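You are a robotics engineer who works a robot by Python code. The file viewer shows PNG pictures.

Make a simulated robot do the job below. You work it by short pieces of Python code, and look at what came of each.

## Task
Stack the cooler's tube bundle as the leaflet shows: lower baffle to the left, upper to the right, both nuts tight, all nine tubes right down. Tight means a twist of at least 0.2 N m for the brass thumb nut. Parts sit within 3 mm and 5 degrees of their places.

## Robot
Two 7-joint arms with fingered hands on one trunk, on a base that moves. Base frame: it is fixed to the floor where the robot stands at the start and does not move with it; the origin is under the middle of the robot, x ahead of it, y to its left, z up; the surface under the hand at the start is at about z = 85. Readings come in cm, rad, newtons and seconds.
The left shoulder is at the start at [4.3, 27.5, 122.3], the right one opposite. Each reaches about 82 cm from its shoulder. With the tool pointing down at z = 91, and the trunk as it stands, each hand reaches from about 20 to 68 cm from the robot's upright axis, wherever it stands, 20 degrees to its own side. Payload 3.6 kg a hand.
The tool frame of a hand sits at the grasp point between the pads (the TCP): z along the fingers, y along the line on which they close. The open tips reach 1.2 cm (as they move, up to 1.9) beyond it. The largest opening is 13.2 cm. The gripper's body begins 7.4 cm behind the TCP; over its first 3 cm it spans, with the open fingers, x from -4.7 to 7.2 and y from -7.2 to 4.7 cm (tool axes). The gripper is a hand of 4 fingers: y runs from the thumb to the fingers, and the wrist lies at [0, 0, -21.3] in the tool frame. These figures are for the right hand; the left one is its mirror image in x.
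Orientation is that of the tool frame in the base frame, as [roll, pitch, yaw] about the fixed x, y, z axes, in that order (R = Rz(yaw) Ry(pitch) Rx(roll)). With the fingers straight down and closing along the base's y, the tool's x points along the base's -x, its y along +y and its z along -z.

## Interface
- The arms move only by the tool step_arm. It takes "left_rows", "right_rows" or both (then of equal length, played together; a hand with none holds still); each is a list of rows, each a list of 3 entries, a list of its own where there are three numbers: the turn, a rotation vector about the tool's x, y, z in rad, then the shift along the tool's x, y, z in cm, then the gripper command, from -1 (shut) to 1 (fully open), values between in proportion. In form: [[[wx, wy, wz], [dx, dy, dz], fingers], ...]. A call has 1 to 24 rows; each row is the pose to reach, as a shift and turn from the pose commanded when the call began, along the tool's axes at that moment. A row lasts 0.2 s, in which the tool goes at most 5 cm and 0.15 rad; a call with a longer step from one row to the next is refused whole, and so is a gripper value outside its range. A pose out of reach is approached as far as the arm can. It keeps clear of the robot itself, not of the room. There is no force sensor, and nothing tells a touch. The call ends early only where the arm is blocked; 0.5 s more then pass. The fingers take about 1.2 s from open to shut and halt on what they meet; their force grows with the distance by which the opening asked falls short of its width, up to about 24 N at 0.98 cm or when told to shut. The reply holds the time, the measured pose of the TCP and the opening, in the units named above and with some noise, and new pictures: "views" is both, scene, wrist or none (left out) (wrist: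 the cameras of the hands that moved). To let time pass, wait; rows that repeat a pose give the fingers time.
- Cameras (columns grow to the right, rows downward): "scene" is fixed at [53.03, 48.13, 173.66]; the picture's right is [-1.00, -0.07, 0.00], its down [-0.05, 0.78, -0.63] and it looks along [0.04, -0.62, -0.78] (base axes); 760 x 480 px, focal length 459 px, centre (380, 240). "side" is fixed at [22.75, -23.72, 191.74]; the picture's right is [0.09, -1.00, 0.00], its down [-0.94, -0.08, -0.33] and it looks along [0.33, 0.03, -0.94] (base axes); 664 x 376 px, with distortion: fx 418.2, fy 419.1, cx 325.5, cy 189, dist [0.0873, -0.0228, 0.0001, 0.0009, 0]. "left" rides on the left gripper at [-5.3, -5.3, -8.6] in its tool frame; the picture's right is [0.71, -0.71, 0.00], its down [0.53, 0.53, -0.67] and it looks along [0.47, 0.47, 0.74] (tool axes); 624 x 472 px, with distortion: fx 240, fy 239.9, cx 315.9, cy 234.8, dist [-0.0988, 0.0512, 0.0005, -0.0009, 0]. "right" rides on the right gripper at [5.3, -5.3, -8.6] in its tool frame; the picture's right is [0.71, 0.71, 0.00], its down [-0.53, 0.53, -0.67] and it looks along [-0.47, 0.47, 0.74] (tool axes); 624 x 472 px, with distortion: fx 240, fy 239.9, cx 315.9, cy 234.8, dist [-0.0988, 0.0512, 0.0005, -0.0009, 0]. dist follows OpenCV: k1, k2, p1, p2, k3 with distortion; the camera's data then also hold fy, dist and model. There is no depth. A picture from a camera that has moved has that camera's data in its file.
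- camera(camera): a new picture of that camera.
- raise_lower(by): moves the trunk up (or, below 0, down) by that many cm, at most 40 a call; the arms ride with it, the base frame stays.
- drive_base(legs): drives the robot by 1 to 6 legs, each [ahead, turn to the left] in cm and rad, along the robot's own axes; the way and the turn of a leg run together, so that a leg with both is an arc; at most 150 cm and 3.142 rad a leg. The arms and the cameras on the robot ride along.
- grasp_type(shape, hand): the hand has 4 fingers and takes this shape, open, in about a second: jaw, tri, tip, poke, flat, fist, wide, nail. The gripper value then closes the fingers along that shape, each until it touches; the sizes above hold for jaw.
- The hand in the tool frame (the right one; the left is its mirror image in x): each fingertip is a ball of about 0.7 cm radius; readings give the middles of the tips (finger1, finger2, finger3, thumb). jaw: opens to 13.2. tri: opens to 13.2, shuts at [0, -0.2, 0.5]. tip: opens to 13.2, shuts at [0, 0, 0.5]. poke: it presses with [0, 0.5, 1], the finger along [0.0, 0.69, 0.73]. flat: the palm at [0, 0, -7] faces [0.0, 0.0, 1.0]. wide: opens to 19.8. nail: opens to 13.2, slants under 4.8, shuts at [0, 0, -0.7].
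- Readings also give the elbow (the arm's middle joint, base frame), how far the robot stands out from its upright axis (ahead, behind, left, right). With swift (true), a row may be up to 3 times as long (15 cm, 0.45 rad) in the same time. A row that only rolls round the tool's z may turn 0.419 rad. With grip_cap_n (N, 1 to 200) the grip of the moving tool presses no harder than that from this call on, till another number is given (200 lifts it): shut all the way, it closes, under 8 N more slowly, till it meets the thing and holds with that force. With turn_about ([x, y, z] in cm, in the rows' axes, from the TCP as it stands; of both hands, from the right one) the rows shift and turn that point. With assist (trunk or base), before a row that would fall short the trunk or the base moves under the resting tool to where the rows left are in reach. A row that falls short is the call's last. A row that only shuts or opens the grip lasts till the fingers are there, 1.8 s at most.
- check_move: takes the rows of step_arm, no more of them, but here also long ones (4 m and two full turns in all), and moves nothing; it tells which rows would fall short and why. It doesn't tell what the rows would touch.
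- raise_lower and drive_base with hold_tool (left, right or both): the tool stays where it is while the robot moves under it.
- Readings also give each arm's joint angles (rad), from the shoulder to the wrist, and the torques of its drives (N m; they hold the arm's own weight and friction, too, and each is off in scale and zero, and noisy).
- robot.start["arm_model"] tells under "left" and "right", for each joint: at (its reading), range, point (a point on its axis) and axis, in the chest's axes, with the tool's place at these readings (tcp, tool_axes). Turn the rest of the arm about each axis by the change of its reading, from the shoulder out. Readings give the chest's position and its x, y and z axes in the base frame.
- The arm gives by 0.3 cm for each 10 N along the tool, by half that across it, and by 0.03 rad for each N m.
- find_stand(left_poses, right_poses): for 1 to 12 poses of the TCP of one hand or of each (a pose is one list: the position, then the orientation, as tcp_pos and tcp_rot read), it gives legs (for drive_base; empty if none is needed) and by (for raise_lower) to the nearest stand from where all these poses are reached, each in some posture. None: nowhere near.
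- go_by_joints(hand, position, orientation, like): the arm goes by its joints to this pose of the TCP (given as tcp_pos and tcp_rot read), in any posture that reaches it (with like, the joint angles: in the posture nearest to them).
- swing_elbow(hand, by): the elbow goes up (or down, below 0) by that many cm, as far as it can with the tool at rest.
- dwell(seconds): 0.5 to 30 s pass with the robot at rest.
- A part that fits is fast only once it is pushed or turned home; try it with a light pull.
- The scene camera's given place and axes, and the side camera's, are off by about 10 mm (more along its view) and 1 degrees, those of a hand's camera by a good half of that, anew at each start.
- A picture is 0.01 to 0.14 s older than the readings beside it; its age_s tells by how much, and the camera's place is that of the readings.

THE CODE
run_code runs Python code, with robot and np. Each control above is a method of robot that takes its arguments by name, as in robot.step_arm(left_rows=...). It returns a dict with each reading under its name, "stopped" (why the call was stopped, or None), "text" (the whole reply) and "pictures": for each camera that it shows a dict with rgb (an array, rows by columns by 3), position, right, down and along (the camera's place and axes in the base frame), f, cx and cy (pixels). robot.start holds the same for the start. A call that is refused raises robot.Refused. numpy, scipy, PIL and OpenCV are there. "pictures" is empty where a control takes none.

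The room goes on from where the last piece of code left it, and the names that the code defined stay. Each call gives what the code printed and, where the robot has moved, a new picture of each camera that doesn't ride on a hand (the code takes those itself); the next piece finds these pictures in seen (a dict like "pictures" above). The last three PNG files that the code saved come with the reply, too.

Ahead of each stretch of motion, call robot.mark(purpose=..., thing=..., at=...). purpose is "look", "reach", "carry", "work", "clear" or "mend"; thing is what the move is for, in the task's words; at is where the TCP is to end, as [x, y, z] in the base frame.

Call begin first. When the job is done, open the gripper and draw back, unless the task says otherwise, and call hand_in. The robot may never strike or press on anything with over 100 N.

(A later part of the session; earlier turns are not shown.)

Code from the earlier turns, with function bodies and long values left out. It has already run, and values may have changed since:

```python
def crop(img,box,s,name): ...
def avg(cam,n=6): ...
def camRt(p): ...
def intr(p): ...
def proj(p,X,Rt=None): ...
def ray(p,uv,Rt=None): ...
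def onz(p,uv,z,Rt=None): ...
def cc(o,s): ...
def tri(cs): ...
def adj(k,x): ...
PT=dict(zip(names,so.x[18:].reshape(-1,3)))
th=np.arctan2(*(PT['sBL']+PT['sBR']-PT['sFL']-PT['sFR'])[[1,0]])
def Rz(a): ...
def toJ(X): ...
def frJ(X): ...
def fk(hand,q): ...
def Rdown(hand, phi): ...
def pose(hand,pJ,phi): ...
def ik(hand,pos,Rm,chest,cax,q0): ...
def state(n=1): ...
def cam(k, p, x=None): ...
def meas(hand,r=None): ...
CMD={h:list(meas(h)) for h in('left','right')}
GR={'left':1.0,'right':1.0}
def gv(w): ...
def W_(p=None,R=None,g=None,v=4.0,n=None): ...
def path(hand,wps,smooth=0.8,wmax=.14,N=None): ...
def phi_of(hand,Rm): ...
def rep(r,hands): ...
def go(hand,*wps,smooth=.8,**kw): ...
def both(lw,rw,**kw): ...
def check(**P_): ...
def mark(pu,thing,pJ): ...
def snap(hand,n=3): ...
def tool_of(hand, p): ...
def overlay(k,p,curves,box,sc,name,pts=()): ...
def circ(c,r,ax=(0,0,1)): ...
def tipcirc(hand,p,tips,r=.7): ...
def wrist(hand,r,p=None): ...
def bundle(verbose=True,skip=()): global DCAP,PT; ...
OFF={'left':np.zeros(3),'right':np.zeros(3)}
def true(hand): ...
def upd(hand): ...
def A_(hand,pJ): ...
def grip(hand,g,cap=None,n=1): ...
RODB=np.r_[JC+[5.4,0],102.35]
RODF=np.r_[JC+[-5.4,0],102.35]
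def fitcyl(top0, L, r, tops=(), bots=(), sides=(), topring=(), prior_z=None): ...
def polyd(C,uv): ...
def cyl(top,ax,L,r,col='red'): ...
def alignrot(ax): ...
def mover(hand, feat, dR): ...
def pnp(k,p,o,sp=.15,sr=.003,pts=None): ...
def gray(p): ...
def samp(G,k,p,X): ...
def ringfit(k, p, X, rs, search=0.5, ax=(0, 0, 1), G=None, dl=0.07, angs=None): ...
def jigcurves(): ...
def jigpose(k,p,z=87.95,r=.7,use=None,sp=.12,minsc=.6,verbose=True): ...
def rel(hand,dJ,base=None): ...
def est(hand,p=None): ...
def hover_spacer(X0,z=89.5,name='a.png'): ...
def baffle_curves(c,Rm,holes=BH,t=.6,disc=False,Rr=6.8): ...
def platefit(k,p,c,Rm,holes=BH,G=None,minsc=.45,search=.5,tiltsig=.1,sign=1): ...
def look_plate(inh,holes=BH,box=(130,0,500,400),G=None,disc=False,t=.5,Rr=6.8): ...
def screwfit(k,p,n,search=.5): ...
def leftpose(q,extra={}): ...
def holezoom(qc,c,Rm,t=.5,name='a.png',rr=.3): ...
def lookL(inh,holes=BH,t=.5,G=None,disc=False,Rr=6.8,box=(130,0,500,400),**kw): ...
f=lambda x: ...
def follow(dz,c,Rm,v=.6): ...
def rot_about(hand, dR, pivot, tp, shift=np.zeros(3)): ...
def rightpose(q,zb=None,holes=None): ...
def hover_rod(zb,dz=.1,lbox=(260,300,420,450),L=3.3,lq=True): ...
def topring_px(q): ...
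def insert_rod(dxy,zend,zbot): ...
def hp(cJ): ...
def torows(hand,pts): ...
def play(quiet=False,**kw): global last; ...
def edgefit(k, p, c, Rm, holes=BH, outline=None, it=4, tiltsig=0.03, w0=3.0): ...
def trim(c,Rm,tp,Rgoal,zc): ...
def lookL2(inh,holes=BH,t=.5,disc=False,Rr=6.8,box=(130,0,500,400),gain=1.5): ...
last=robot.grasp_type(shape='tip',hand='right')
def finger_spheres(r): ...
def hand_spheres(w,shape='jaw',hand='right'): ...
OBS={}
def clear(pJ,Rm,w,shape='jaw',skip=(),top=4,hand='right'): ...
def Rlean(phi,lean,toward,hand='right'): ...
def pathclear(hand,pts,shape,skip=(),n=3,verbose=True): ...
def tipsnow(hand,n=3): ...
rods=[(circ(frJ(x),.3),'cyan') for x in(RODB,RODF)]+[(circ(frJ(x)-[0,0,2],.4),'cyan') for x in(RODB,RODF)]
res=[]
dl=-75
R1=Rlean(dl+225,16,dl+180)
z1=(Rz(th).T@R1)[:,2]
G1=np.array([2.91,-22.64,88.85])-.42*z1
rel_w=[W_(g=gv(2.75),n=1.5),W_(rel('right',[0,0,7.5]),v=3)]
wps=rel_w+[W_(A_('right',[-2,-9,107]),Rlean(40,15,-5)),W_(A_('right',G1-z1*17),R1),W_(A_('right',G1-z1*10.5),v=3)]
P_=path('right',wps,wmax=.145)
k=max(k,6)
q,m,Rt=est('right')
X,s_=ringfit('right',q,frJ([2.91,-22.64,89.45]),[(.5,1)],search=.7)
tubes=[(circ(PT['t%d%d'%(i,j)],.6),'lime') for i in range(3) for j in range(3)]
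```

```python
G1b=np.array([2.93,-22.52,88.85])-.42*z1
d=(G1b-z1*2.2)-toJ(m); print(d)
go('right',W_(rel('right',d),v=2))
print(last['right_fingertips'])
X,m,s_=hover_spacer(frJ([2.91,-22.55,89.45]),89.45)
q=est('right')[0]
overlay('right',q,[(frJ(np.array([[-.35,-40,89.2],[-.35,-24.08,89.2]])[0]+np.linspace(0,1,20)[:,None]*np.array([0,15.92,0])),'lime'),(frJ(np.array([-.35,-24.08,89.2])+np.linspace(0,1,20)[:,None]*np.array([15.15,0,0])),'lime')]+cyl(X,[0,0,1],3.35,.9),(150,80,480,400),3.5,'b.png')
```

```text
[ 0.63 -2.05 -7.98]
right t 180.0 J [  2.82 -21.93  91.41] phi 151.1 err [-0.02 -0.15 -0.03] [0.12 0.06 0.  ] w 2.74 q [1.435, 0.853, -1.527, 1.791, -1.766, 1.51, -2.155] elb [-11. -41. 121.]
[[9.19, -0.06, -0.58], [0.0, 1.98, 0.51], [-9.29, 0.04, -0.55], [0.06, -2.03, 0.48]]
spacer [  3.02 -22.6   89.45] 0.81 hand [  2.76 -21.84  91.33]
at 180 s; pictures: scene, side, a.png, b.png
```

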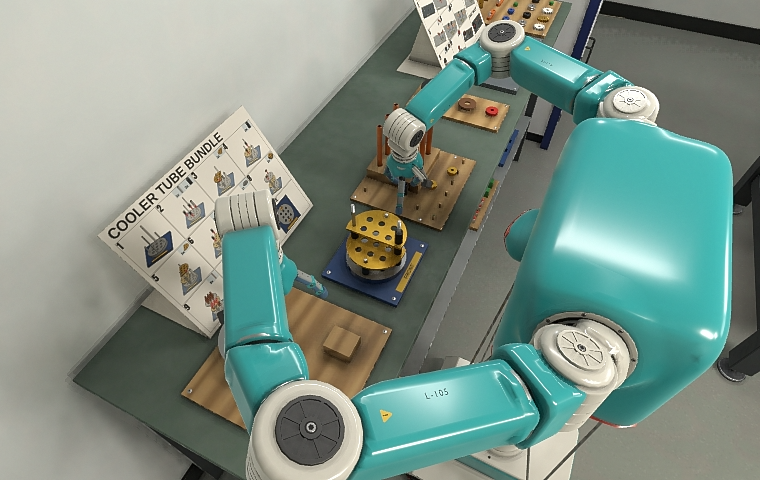

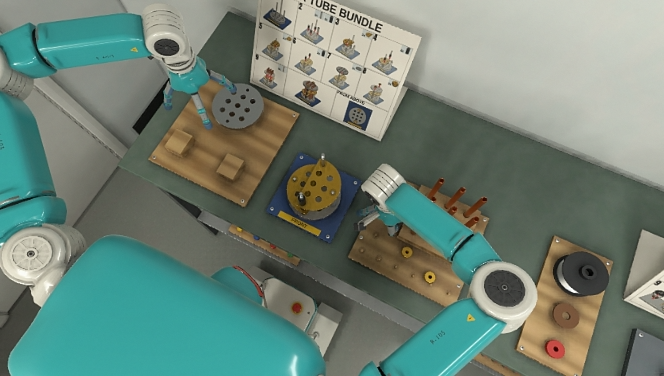

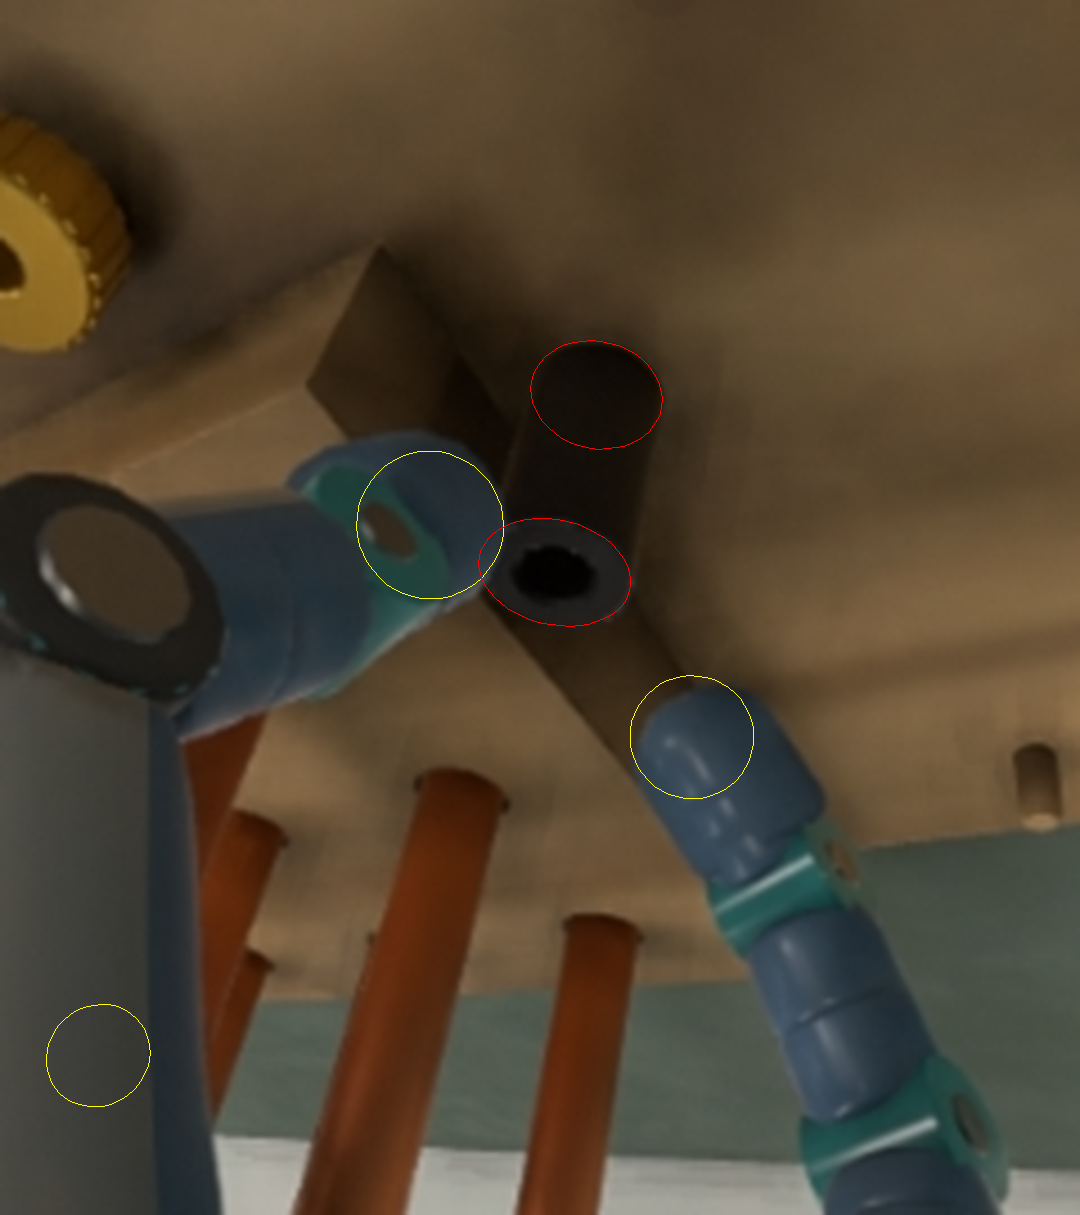

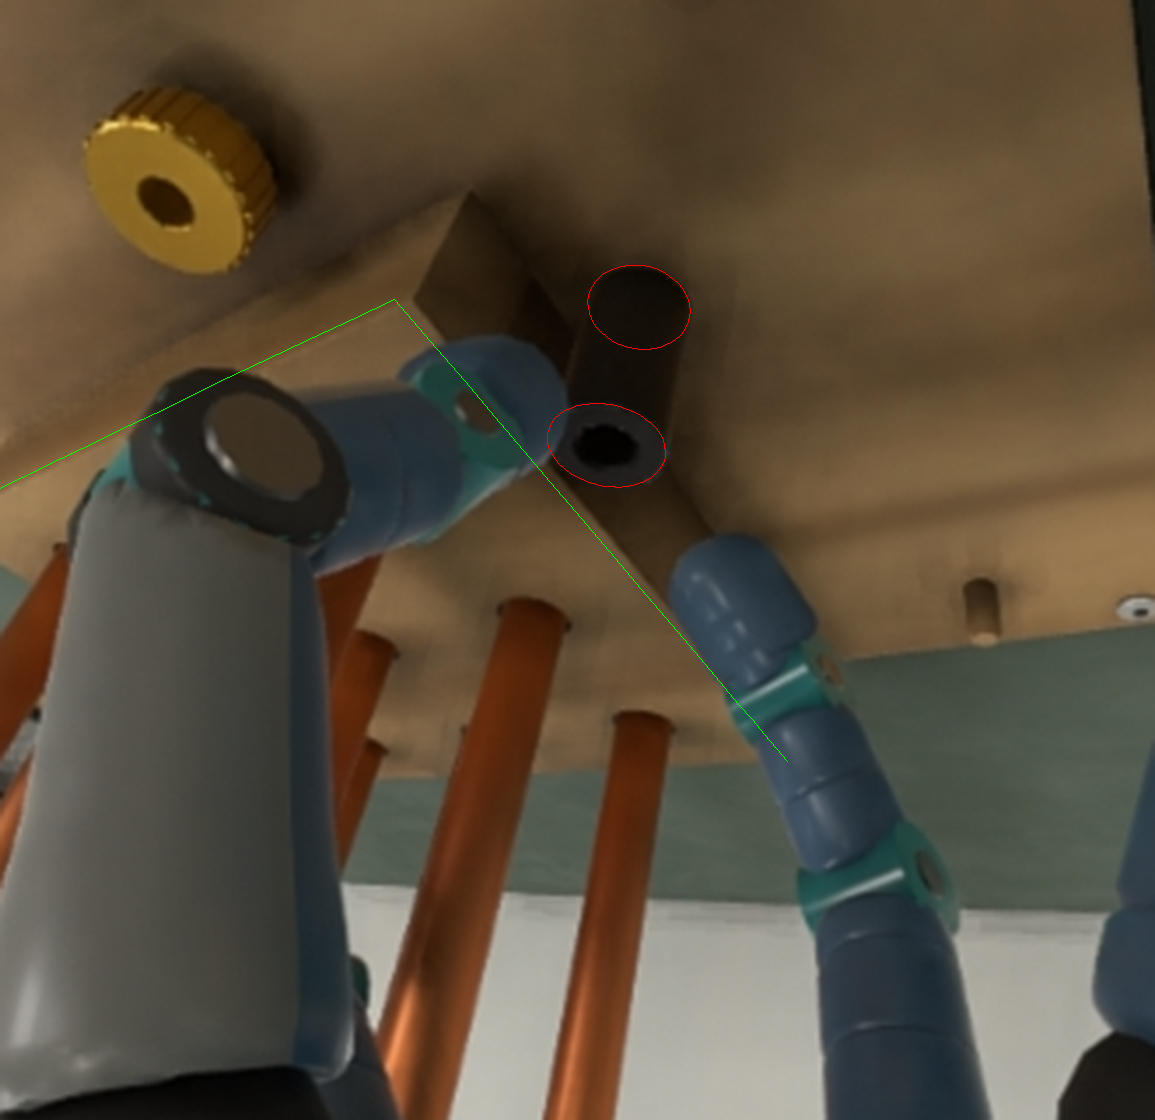

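```python
tgt=np.array([3.02,-22.58,88.87])-.42*z1
d=tgt-toJ(m); print(d)
go('right',W_(rel('right',d+[0,.15,0]),v=1.0))
q,m,Rt=est('right'); X,s_=ringfit('right',q,frJ([3.0,-22.6,89.45]),[(.5,1)],search=.5); print('spacer',toJ(X),s_,'hand',toJ(m),'tool',Rt.T@(X-m),'at tips',Rt.T@(X-[0,0,.6]-m),last['right_fingertips'])
overlay('right',q,tipcirc('right',q,last['right_fingertips'])+cyl(X,[0,0,1],3.35,.9),(220,130,420,330),5,'a.png')
```

```text
[ 0.23 -0.63 -2.05]
right t 181.0 J [  3.06 -22.37  89.35] phi 151.1 err [-0.01 -0.11 -0.04] [0.12 0.06 0.  ] w 2.74 q [1.4, 0.843, -1.546, 1.763, -1.799, 1.477, -2.166] elb [-11. -41. 119.]
spacer [  3.03 -22.61  89.45] 0.8232983367937315 hand [  2.96 -22.35  89.31] tool [-0.3  -0.   -0.06] at tips [-0.14 -0.    0.52] [[9.19, -0.06, -0.58], [0.0, 1.98, 0.51], [-9.29, 0.04, -0.55], [0.06, -2.03, 0.48]]
at 181 s; pictures: scene, side, a.png
```

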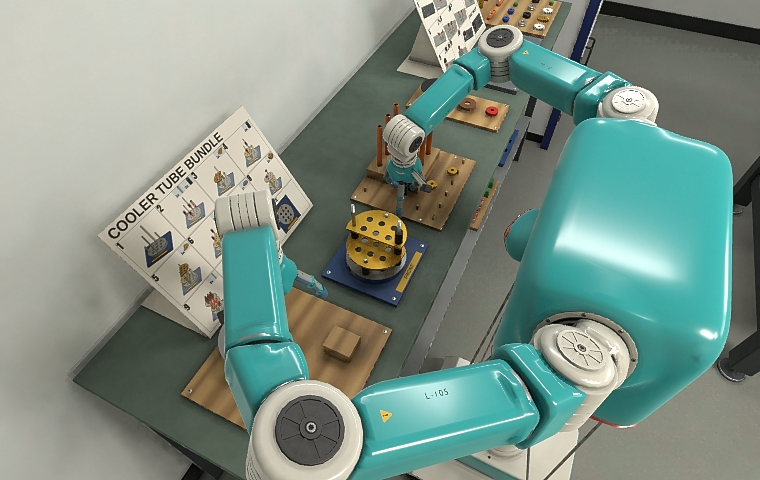

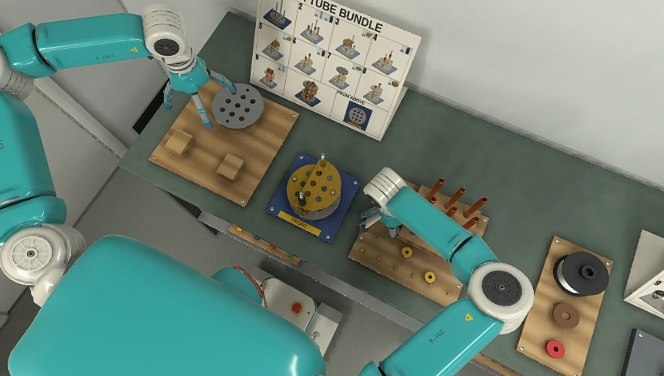

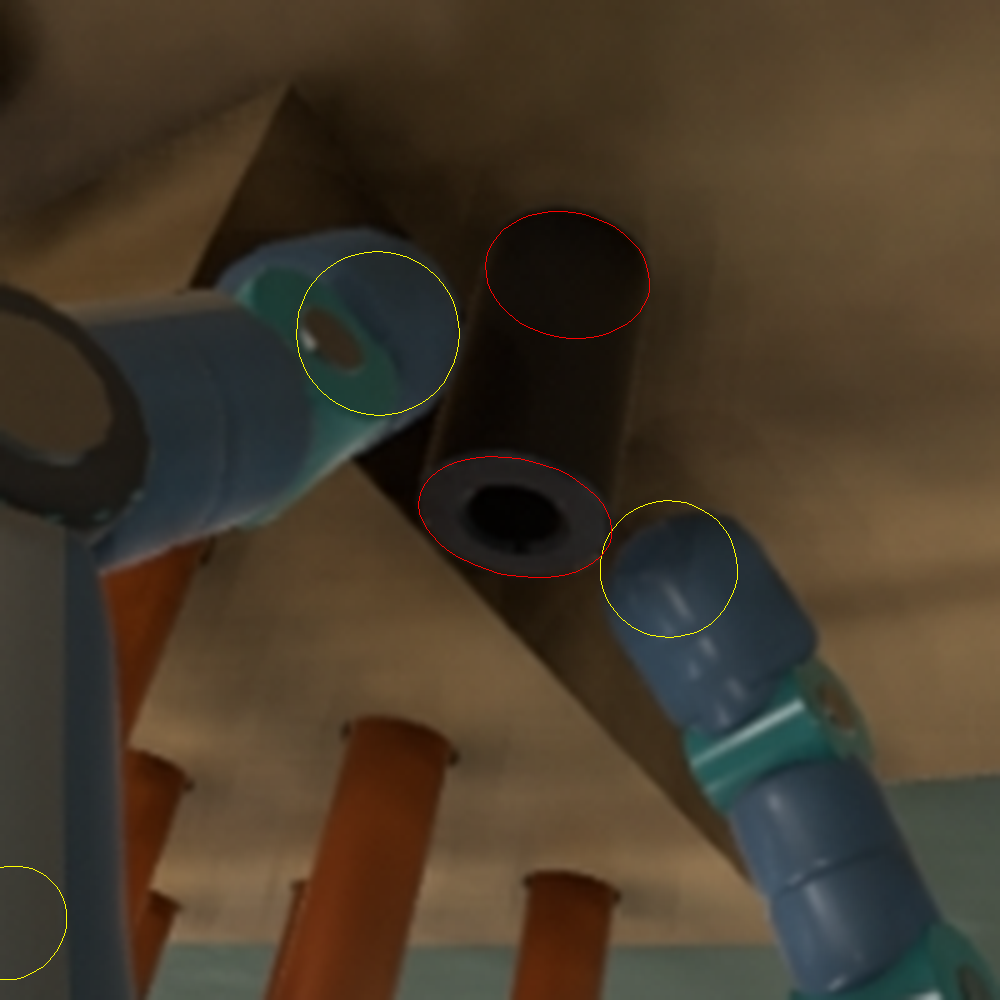

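```python
go('right',W_(rel('right',[.04,-.14,.05]),g=gv(2.1),n=1.5),W_(g=gv(1.25),n=2),smooth=.3)
q,m,Rt=est('right'); X,s_=ringfit('right',q,frJ([3.0,-22.6,89.45]),[(.5,1)],search=.5); print('spacer',toJ(X),s_,'hand',toJ(m),'tool',Rt.T@(X-m),'at tips',Rt.T@(X-[0,0,.6]-m),last['right_fingertips'])
overlay('right',q,tipcirc('right',q,last['right_fingertips'])+cyl(X,[0,0,1],3.35,.9),(220,130,420,330),5,'a.png')
H=np.array([RODB[0],RODB[1],106.15])
g0=toJ(CMD['right'][0]+OFF['right'])
R1b=Rlean(150,16,105)
wps=[W_(rel('right',[-.03,.12,1.0]),v=.9),W_(A_('right',g0-z1*13+[0,0,.8]),v=3),W_(A_('right',[3.5,-12,107.6])),W_(A_('right',[H[0],-3,107.6])),W_(A_('right',H+[0,0,.9]),v=3),W_(A_('right',H),v=.8)]
P_=path('right',wps); print(len(P_),pathclear('right',P_,'tip',skip=('sp1',))); check(right=P_)
print(clear([RODB[0],RODB[1],98.9],R1,1.8,'tip',skip=('sp1','rodB')))
```

```text
right t 182.9 J [  3.06 -22.39  89.34] phi 151.1 err [-0.05  0.01 -0.1 ] [0.12 0.06 0.  ] w 2.2 q [1.4, 0.846, -1.546, 1.765, -1.799, 1.475, -2.168] elb [-11. -41. 119.]
spacer [  3.11 -22.71  89.45] 0.8092798529696995 hand [  2.99 -22.42  89.33] tool [-0.34  0.04 -0.03] at tips [-0.17  0.04  0.55] [[8.54, 0.04, 0.03], [0.02, 1.14, 0.16], [-8.07, -0.02, 0.13], [0.07, -1.1, 0.24]]
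[(0.48, 't00', 'f-x'), (0.47, 't00', 'f-x'), (0.48, 't00', 'f-x'), (0.5, 't00', 'f-x'), (0.66, 't00', 'f-x'), (1.89, 't00', 'f-x'), (3.82, 't00', 'f-x'), (5.8, 'pinR', 'f+x'), (4.38, 'rodB', 'f+x'), (4.06, 'rodB', 'f+x'), (4.66, 'rodB', 'f+y'), (3.57, 'rodB', 'f+y'), (2.97, 'rodB', 'f+y'), (2.72, 'rodB', 'f+y')]
14 (0.47, 't00', 'f-x')
every row is in reach
right fingertips at the last pose, as now bent (base frame): [[62.9, -10.3, 103.9], [63.0, -18.6, 106.0], [60.9, -26.2, 108.3], [60.7, -18.4, 106.0]]
[(2.02, 'stack', 'f+y'), (4.77, 'rodF', 'f-y'), (5.18, 'pinR', 'f-y'), (5.34, 'spF', 'f-y')]
at 183 s; pictures: scene, side, a.png
```

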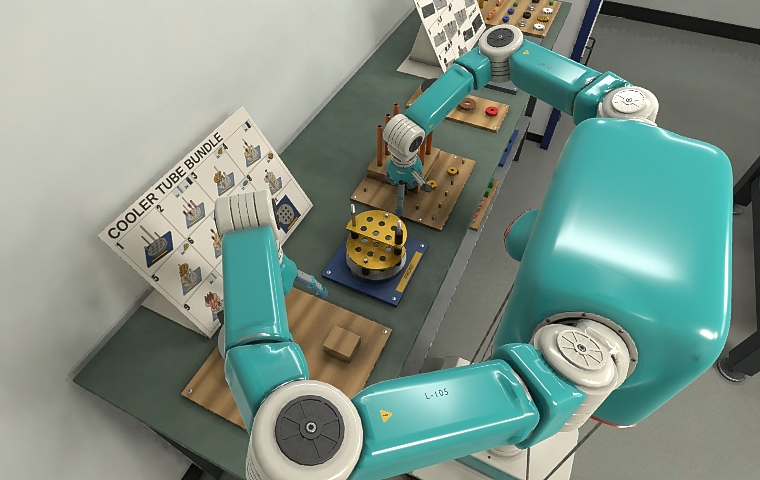

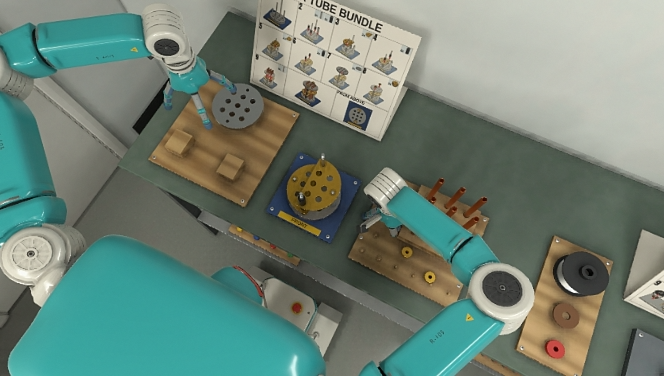

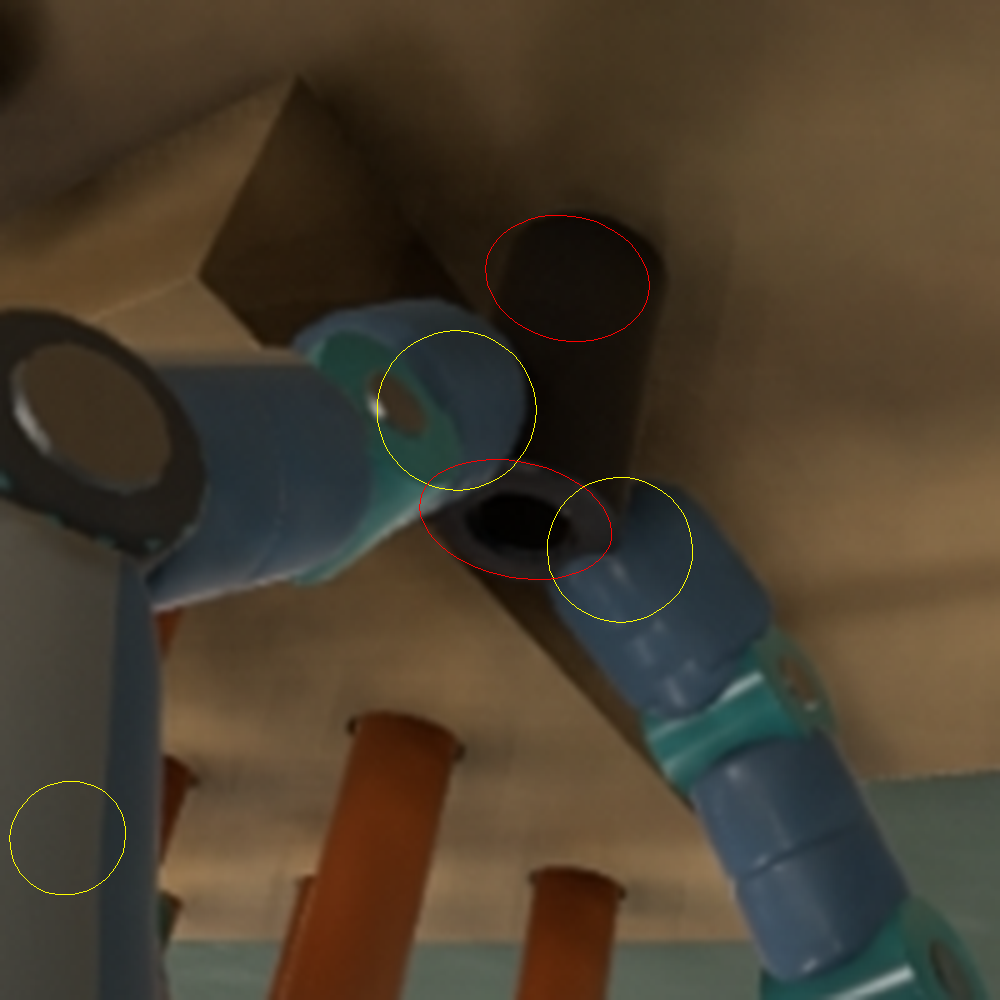

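```python
mark('carry','last short spacer to the back rod',[RODB[0],RODB[1],98.9])
play(right=P_)
OBS.pop('sp1',None)
qc,top=hover_rod([(95.7,.75,(1,2))],dz=.15,lq=False)
Lq=leftpose(est('left',snap('left',8))[0])
L2=dict(Lq); L2['rgb']=np.clip(Lq['rgb']*1.8,0,255).astype(np.uint8)
overlay('left',L2,rods+cyl(top,[0,0,1],3.3,.9),(300,325,370,405),14,'b.png')
```

```text
right t 186.0 J [  5.52   0.   106.22] phi 151.1 err [-0.08  0.02 -0.01] [0.12 0.06 0.  ] w 2.2 q [1.85, 0.274, -1.447, 1.138, -1.435, 1.728, -2.201] elb [ -9. -20. 128.]
hand [  5.46   0.   106.16] [[8.54, 0.04, 0.03], [0.02, 1.14, 0.16], [-8.19, 0.06, 0.14], [0.07, -1.1, 0.24]]
['sBL', 'wFL', ((1, 1), 95.7), ((1, 2), 95.7), ((2, 1), 95.7), ((2, 2), 95.7)]
pnp shift [-0.06  0.05 -0.07] rot [-0.15 -0.01 -0.2 ] rms 0.3465
top [  5.52  -0.26 106.26] 0.88 tool [-0.32  0.07 -0.06] rods [  5.52  -0.02 102.35] [ -5.28  -0.02 102.35]
sFL 0.66 sBL 0.77 sFR 0.17 sBR 0.29 pnp shift [ 0.06  0.01 -0.06] rot [ 0.02 -0.02  0.02] rms 0.063
at 186 s; pictures: scene, side, a.png, b.png
```

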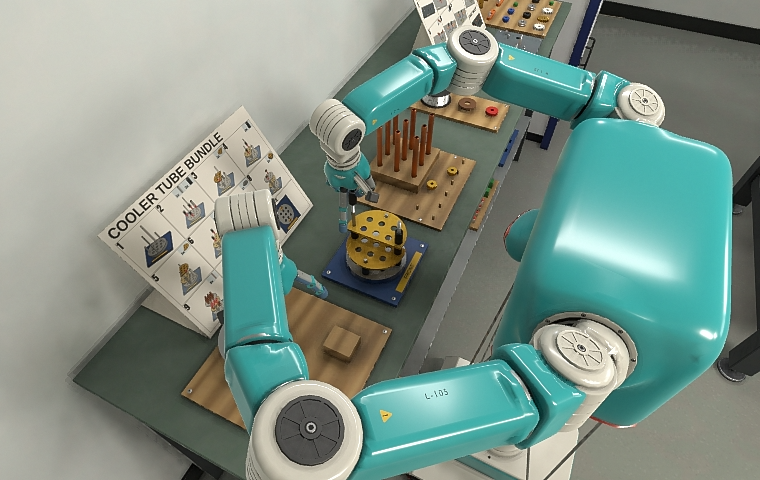

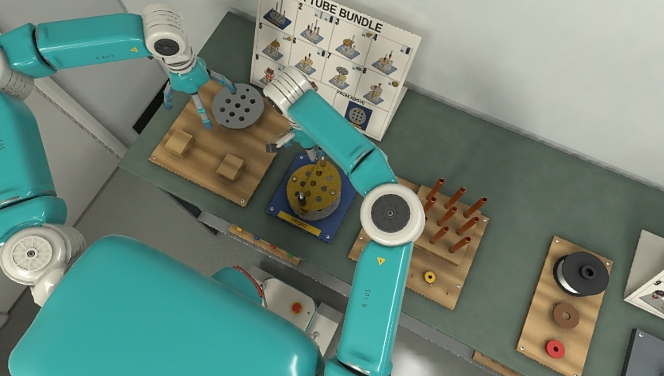

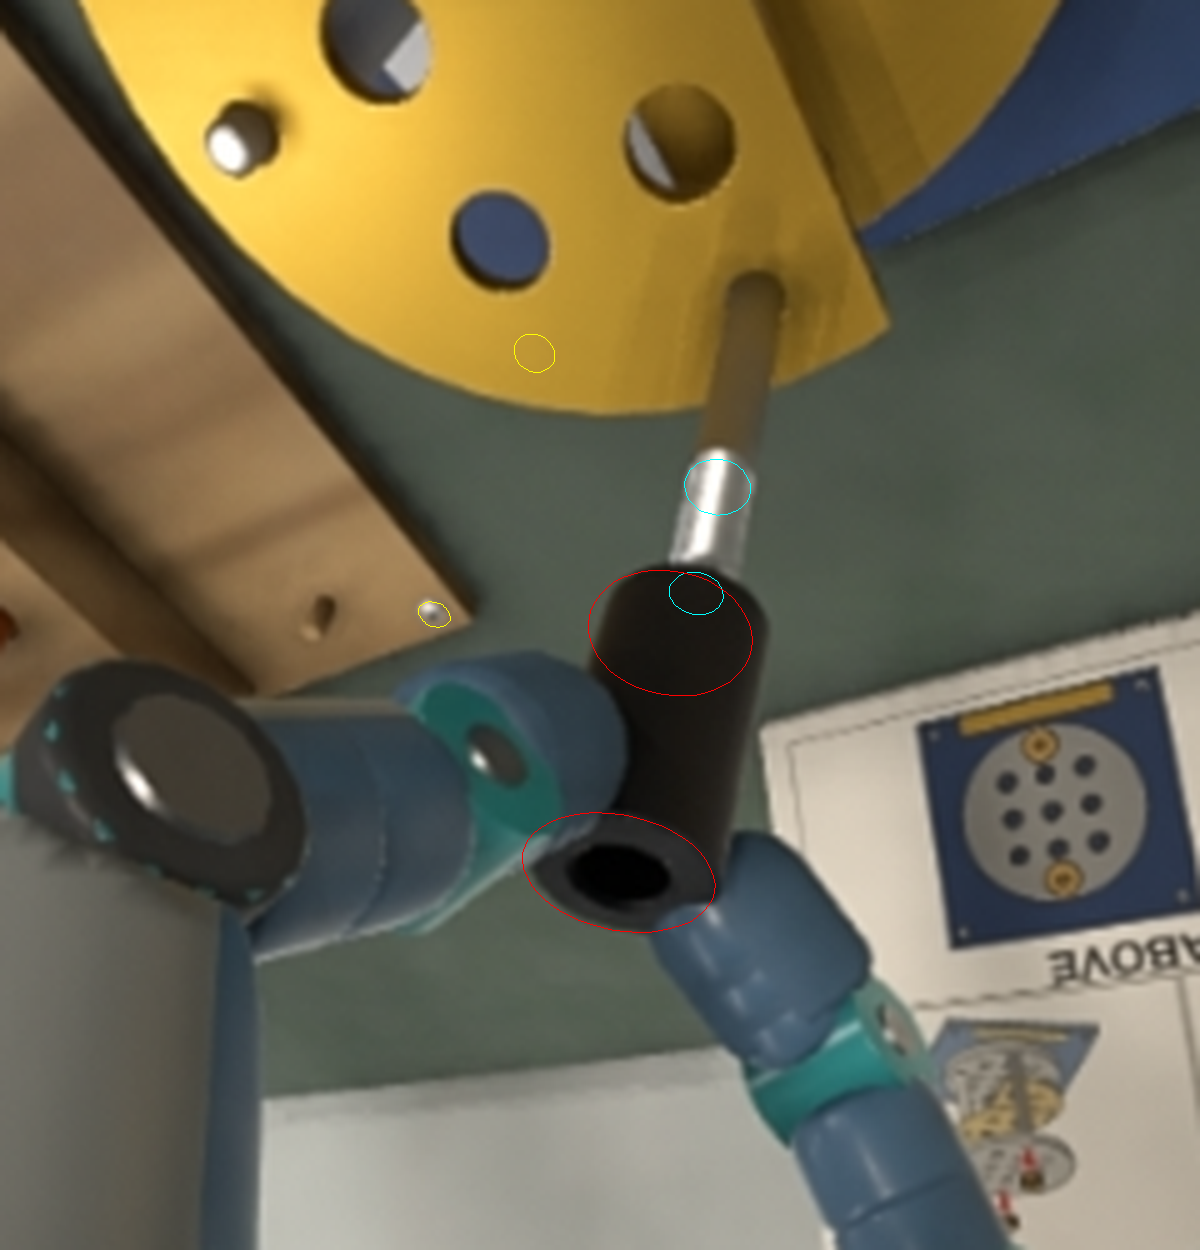

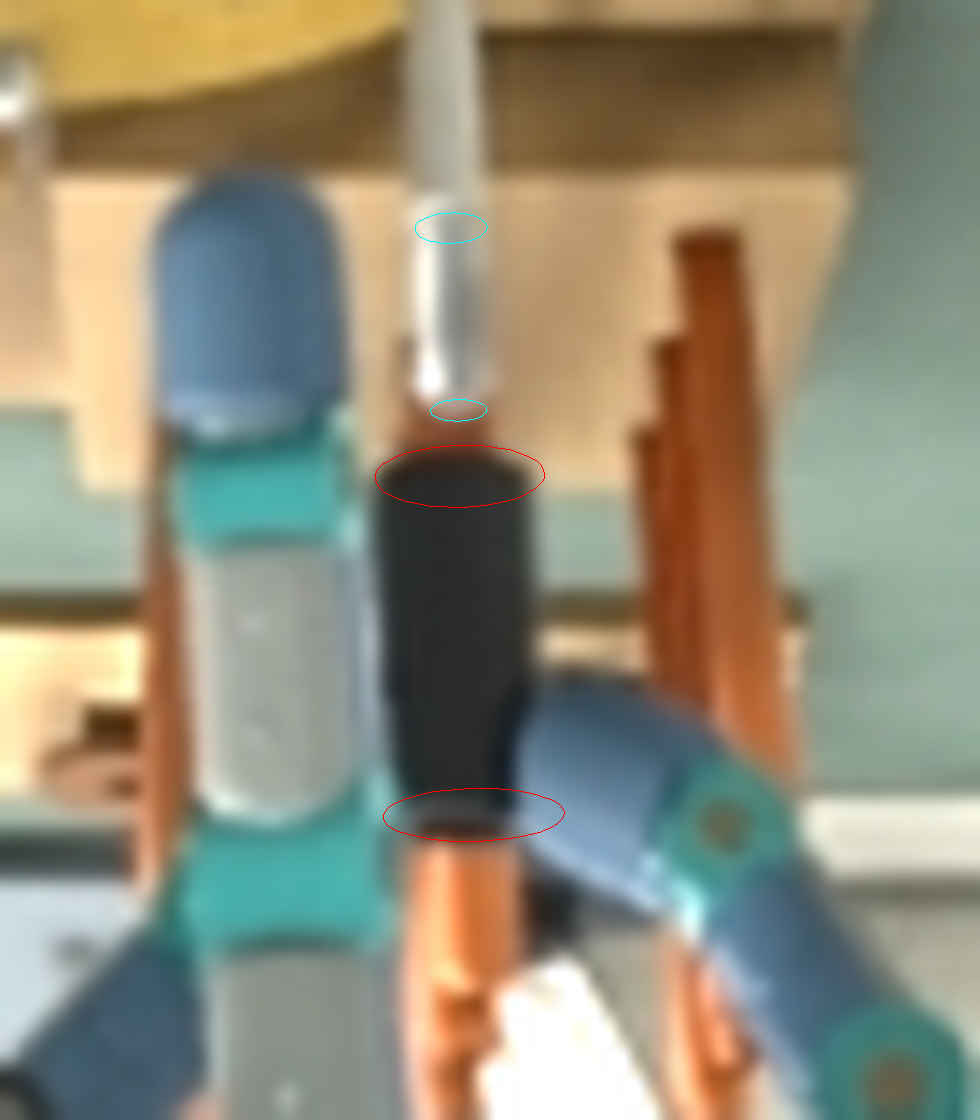

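```python
a=cc((200,60),5); b0=cc((300,325),14); b=lambda x,y:b0(x+4,y+10)
t,ax=fitcyl(top,3.3,.88,tops=[('right',qc,a(620,873)),('left',Lq,b(465,824))],
 bots=[('right',qc,a(x,y)) for x,y in[(606,603),(622,580),(655,565),(722,570),(752,591),(767,622)]]+[('left',Lq,b(455,456))],
 sides=[('right',qc,a(x,y)) for x,y in[(759,690),(744,780),(731,850),(593,655)]]+[('left',Lq,b(x,y)) for x,y in[(378,520),(381,600),(535,520),(538,620)]])
overlay('right',qc,rods+cyl(t,ax,3.3,.88),(270,130,390,270),9,'a.png')
tp,Rt=tool_of('right',qc); print(toJ(tp),Rt.T@(t-tp))
```

```text
top [  5.4   -0.11 106.38] bot [  5.4    0.04 103.08] tilt [-0.01 -2.57] res [ 0.7  0.5 -0.5 -0.7  0.5  0.2 -0.1  0.4  0.3 -0.3 -1.1 -0.2  0.4  0.5 -0.3 -0.9 -1.   0.2  0.  -0.  -0.1]
[  5.38   0.   106.11] [-0.18 -0.01 -0.23]
at 186 s; pictures: a.png
```

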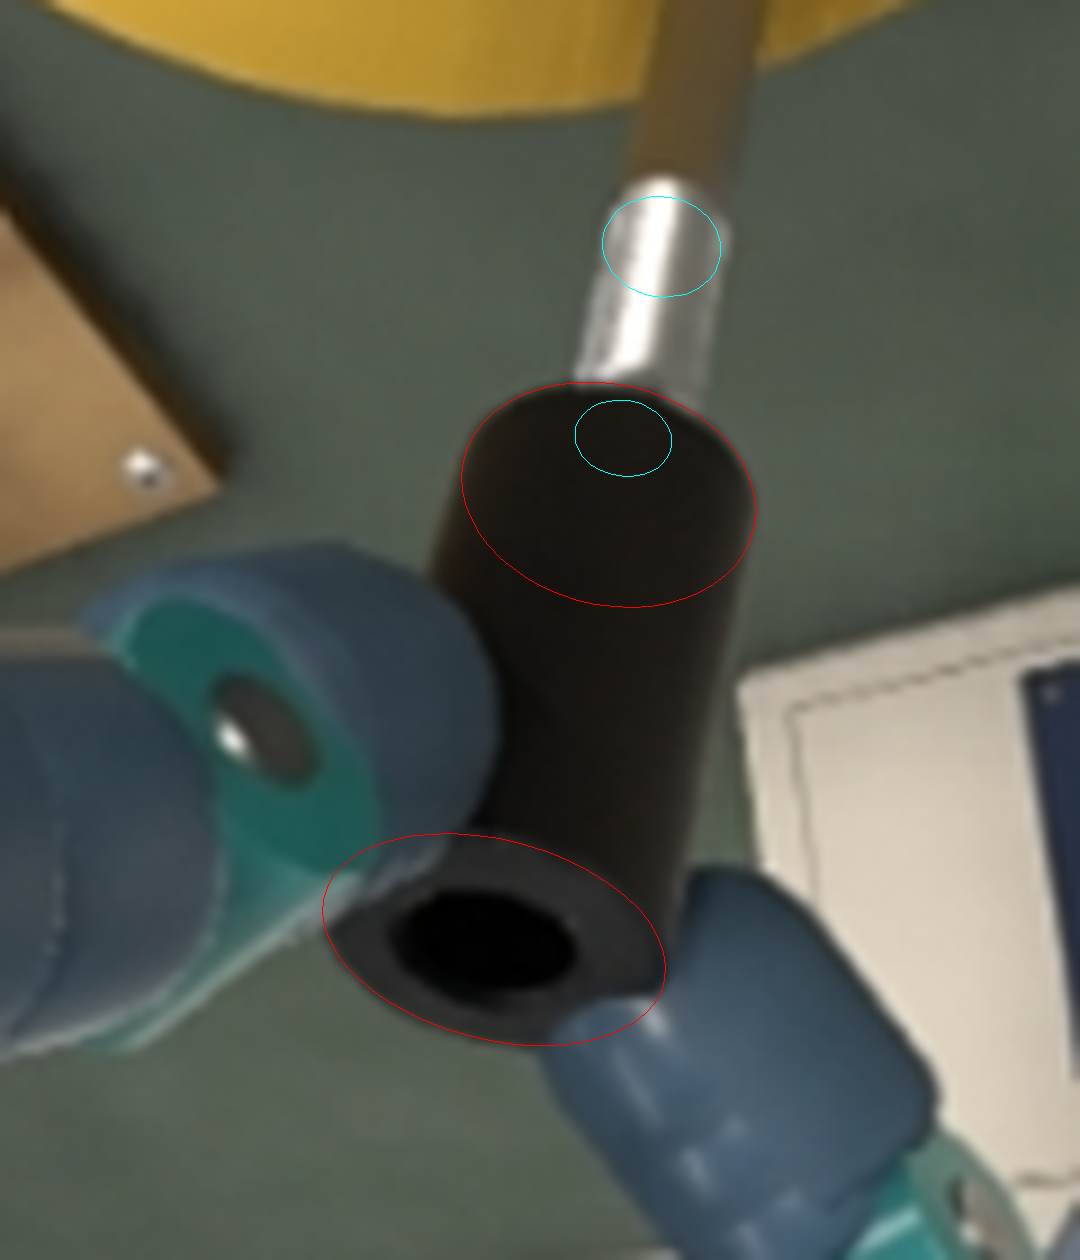

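```python
bot=t-3.3*ax
pn,Rn=rot_about('right',alignrot(ax),bot,tp,shift=Rz(th)@np.array([.08,-.02,0]))
q0=snap('right',1)
go('right',W_(rel('right',[0,0,-.35],pn),Rn,n=1.5),W_(rel('right',[0,0,99.85-103.08],pn),v=.7))
ez=(meas('right')[0]-CMD['right'][0])[2]; q=snap('right',1); crop(q['rgb'],(240,140,420,330),4,'b.png'); print(ez)
q,m,Rt=est('right'); X,s_=ringfit('right',q,m+Rt@np.array([-.18,-.01,-.23]),[(.5,1)],search=.5); print('tool',Rt.T@(X-m),s_)
```

```text
right t 188.1 J [  5.7    0.1  103.09] phi 151.7 err [ 0.02 -0.    0.09] [-0.2   0.01  0.07] w 2.2 q [1.815, 0.22, -1.492, 1.103, -1.468, 1.716, -2.201] elb [ -9. -19. 126.]
0.09134852868662335
tool [-0.24 -0.08 -0.21] 0.770226951127683
at 188 s; pictures: scene, side, b.png
```

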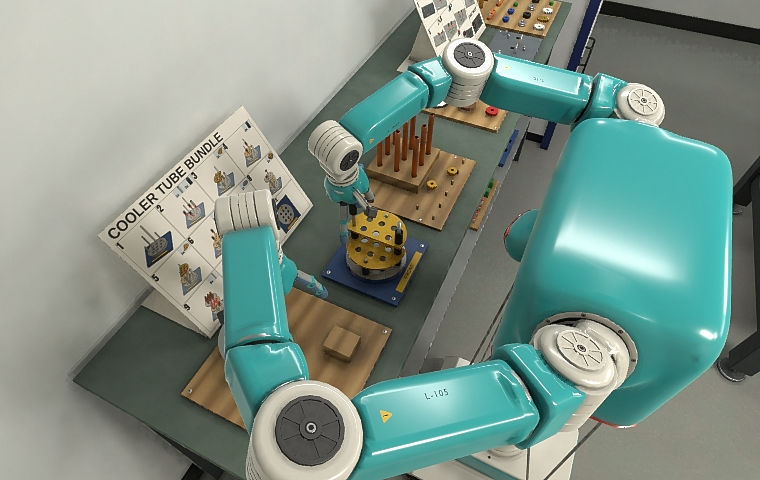

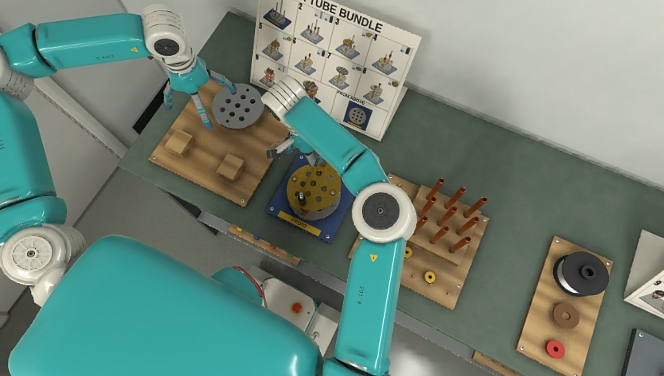

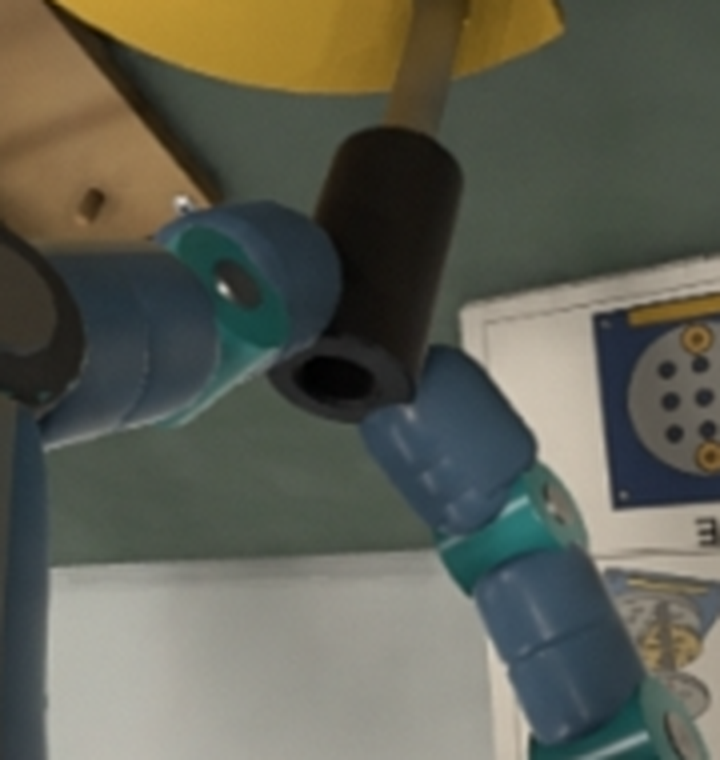

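```python
go('right',W_(rel('right',[0,0,-3.4]),v=2),W_(rel('right',[0,0,-4.1]),v=.9))
q=snap('right',1); crop(q['rgb'],(200,100,440,450),3,'c.png')
Lq=leftpose(est('left',snap('left',5))[0]); L2=dict(Lq); L2['rgb']=np.clip(Lq['rgb']*1.6,0,255).astype(np.uint8)
overlay('left',L2,cyl(frJ([RODF[0],RODF[1],99.0]),[0,0,1],3.3,.9)+cyl(frJ([RODB[0],RODB[1],99.0]),[0,0,1],3.3,.9),(235,280,365,380),9,'a.png')
```

```text
right t 189.4 J [ 5.56  0.1  99.09] phi 151.7 err [-0.12  0.01  0.19] [-0.16  0.08  0.05] w 2.16 q [1.756, 0.199, -1.529, 1.114, -1.506, 1.656, -2.176] elb [ -9. -19. 124.]
sFL 0.64 sBL 0.76 sFR 0.17 sBR 0.3 pnp shift [ 0.07  0.02 -0.04] rot [ 0.02 -0.02  0.02] rms 0.0315
at 189 s; pictures: scene, side, c.png, a.png
```

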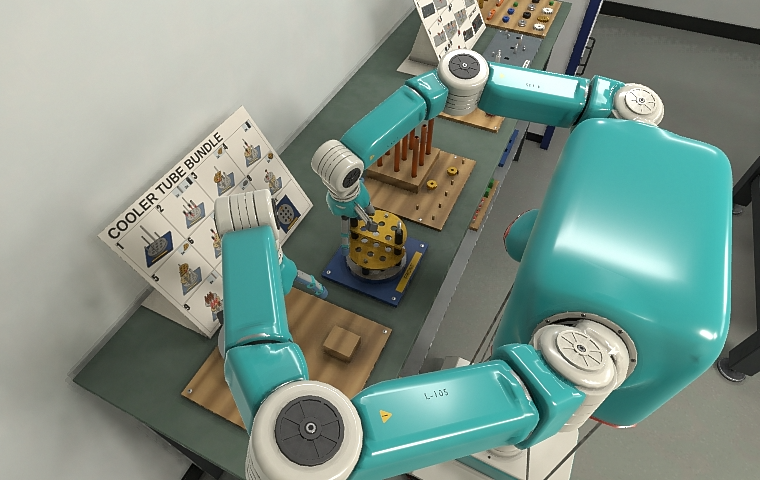

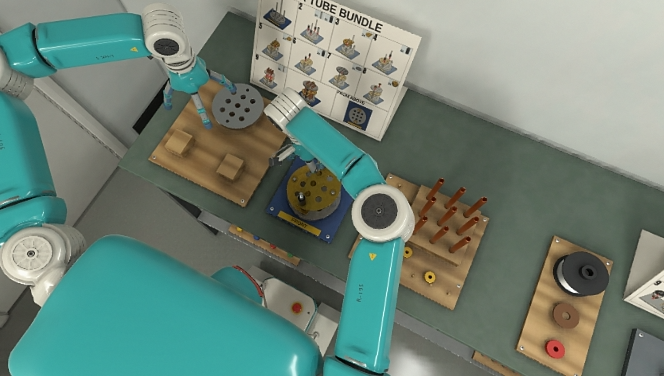

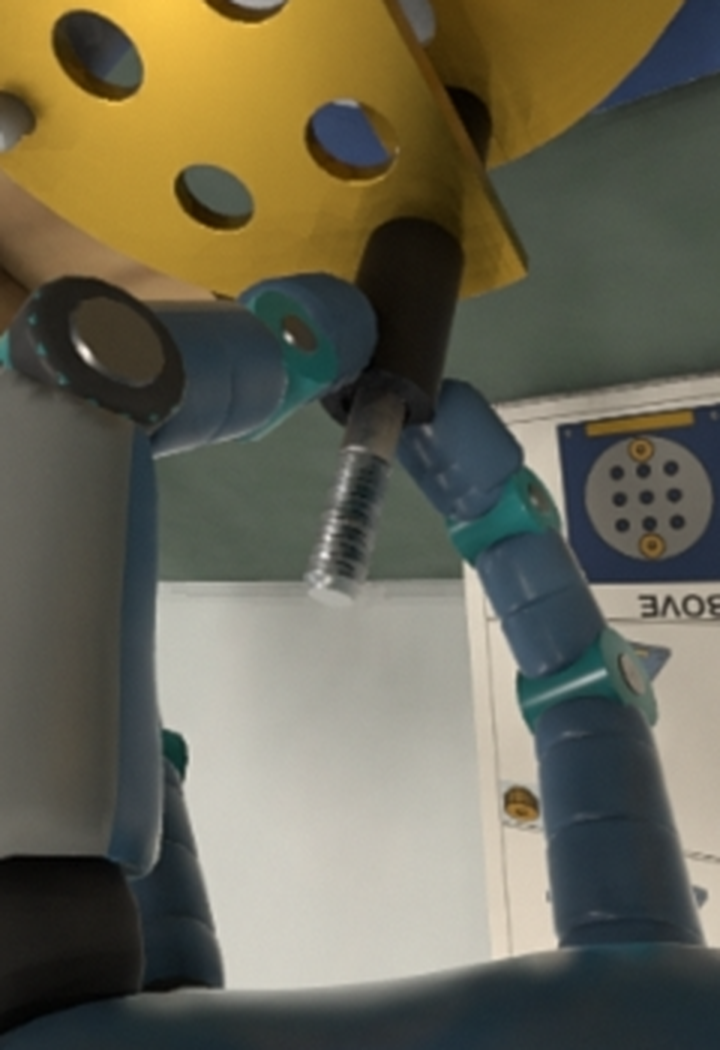

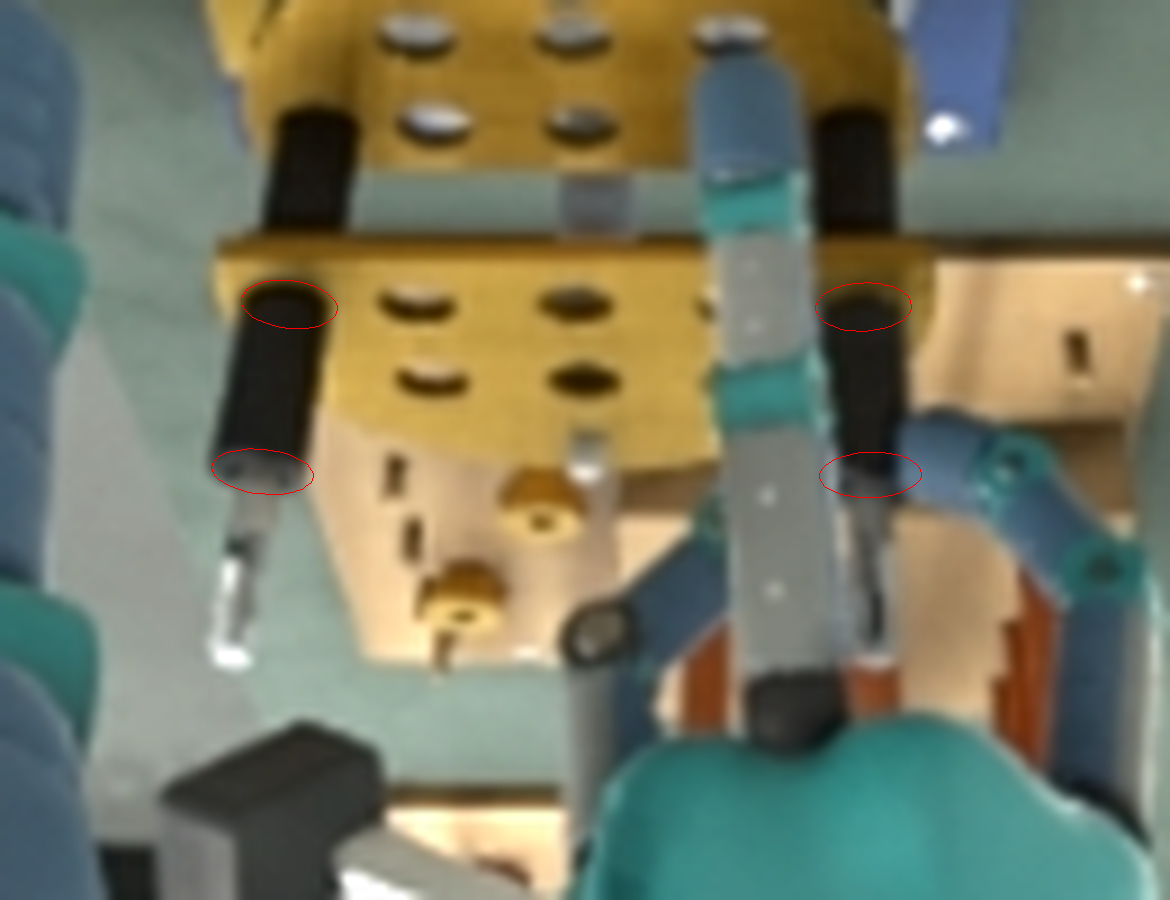

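```python
OBS['spB']=('cyl',RODB[0],RODB[1],.9,95.7,99.05)
mark('clear','last short spacer',[RODB[0],RODB[1],106.5])
go('right',W_(rel('right',[0,0,-.12]),g=gv(2.0),n=1),W_(g=gv(3.0),n=1),W_(rel('right',[0,0,7.5]),v=3),smooth=.5)
TC=toJ(PT['T_c'])
mark('reach','top tube sheet',[TC[0],TC[1],90.4])
last=robot.grasp_type(shape='wide',hand='left'); GR['left']=1.0; print(last['left_fingertips'],last['left_gripper_width'])
def gw(w): return float(np.clip(w/9.9-1,-1,1))
N2=toJ(PT['nut2'])
lw=[W_(A_('left',[TC[0],TC[1],101]),g=gw(16.5)),W_(A_('left',[TC[0],TC[1],93.6]),v=2)]
rw=[W_(A_('right',[-2,-18,107]),Rdown('right',135)),W_(A_('right',[N2[0],N2[1],106]),Rdown('right',124))]
B=both(lw,rw); print(len(B['left']),pathclear('right',B['right'],'tip')); check(**B)
```

```text
right t 191.1 J [  5.54   0.14 106.48] phi 151.7 err [-0.15  0.04  0.08] [-0.11  0.09  0.05] w 2.91 q [1.866, 0.241, -1.461, 1.094, -1.436, 1.765, -2.218] elb [ -9. -19. 128.]
[[-10.23, 0.01, -1.64], [-0.03, 10.21, -1.61], [10.25, -0.01, -1.51], [0.01, -9.94, -1.39]] 19.07
[(3.08, 'rodB', 'f+y'), (3.26, 'rodB', 'f+y'), (4.97, 'rodB', 'f+x'), (5.19, 'rodB', 'f+x'), (6.17, 'rodF', 'f+x'), (6.2, 't00', 'f-x'), (5.71, 't00', 'f+y'), (4.74, 't00', 'f+y'), (4.95, 't00', 'f+y'), (5.32, 't01', 'f+y'), (5.89, 't02', 'f+y')]
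11 (3.08, 'rodB', 'f+y')
every row is in reach
left fingertips at the last pose, as now bent (base frame): [[75.7, 16.0, 95.3], [70.3, 2.6, 95.3], [83.7, -2.8, 95.3], [89.2, 10.7, 95.4]]
right fingertips at the last pose, as now bent (base frame): [[43.5, -38.6, 107.0], [40.0, -47.7, 105.6], [33.2, -54.4, 106.8], [36.5, -45.5, 105.6]]
at 192 s; pictures: scene, side
```

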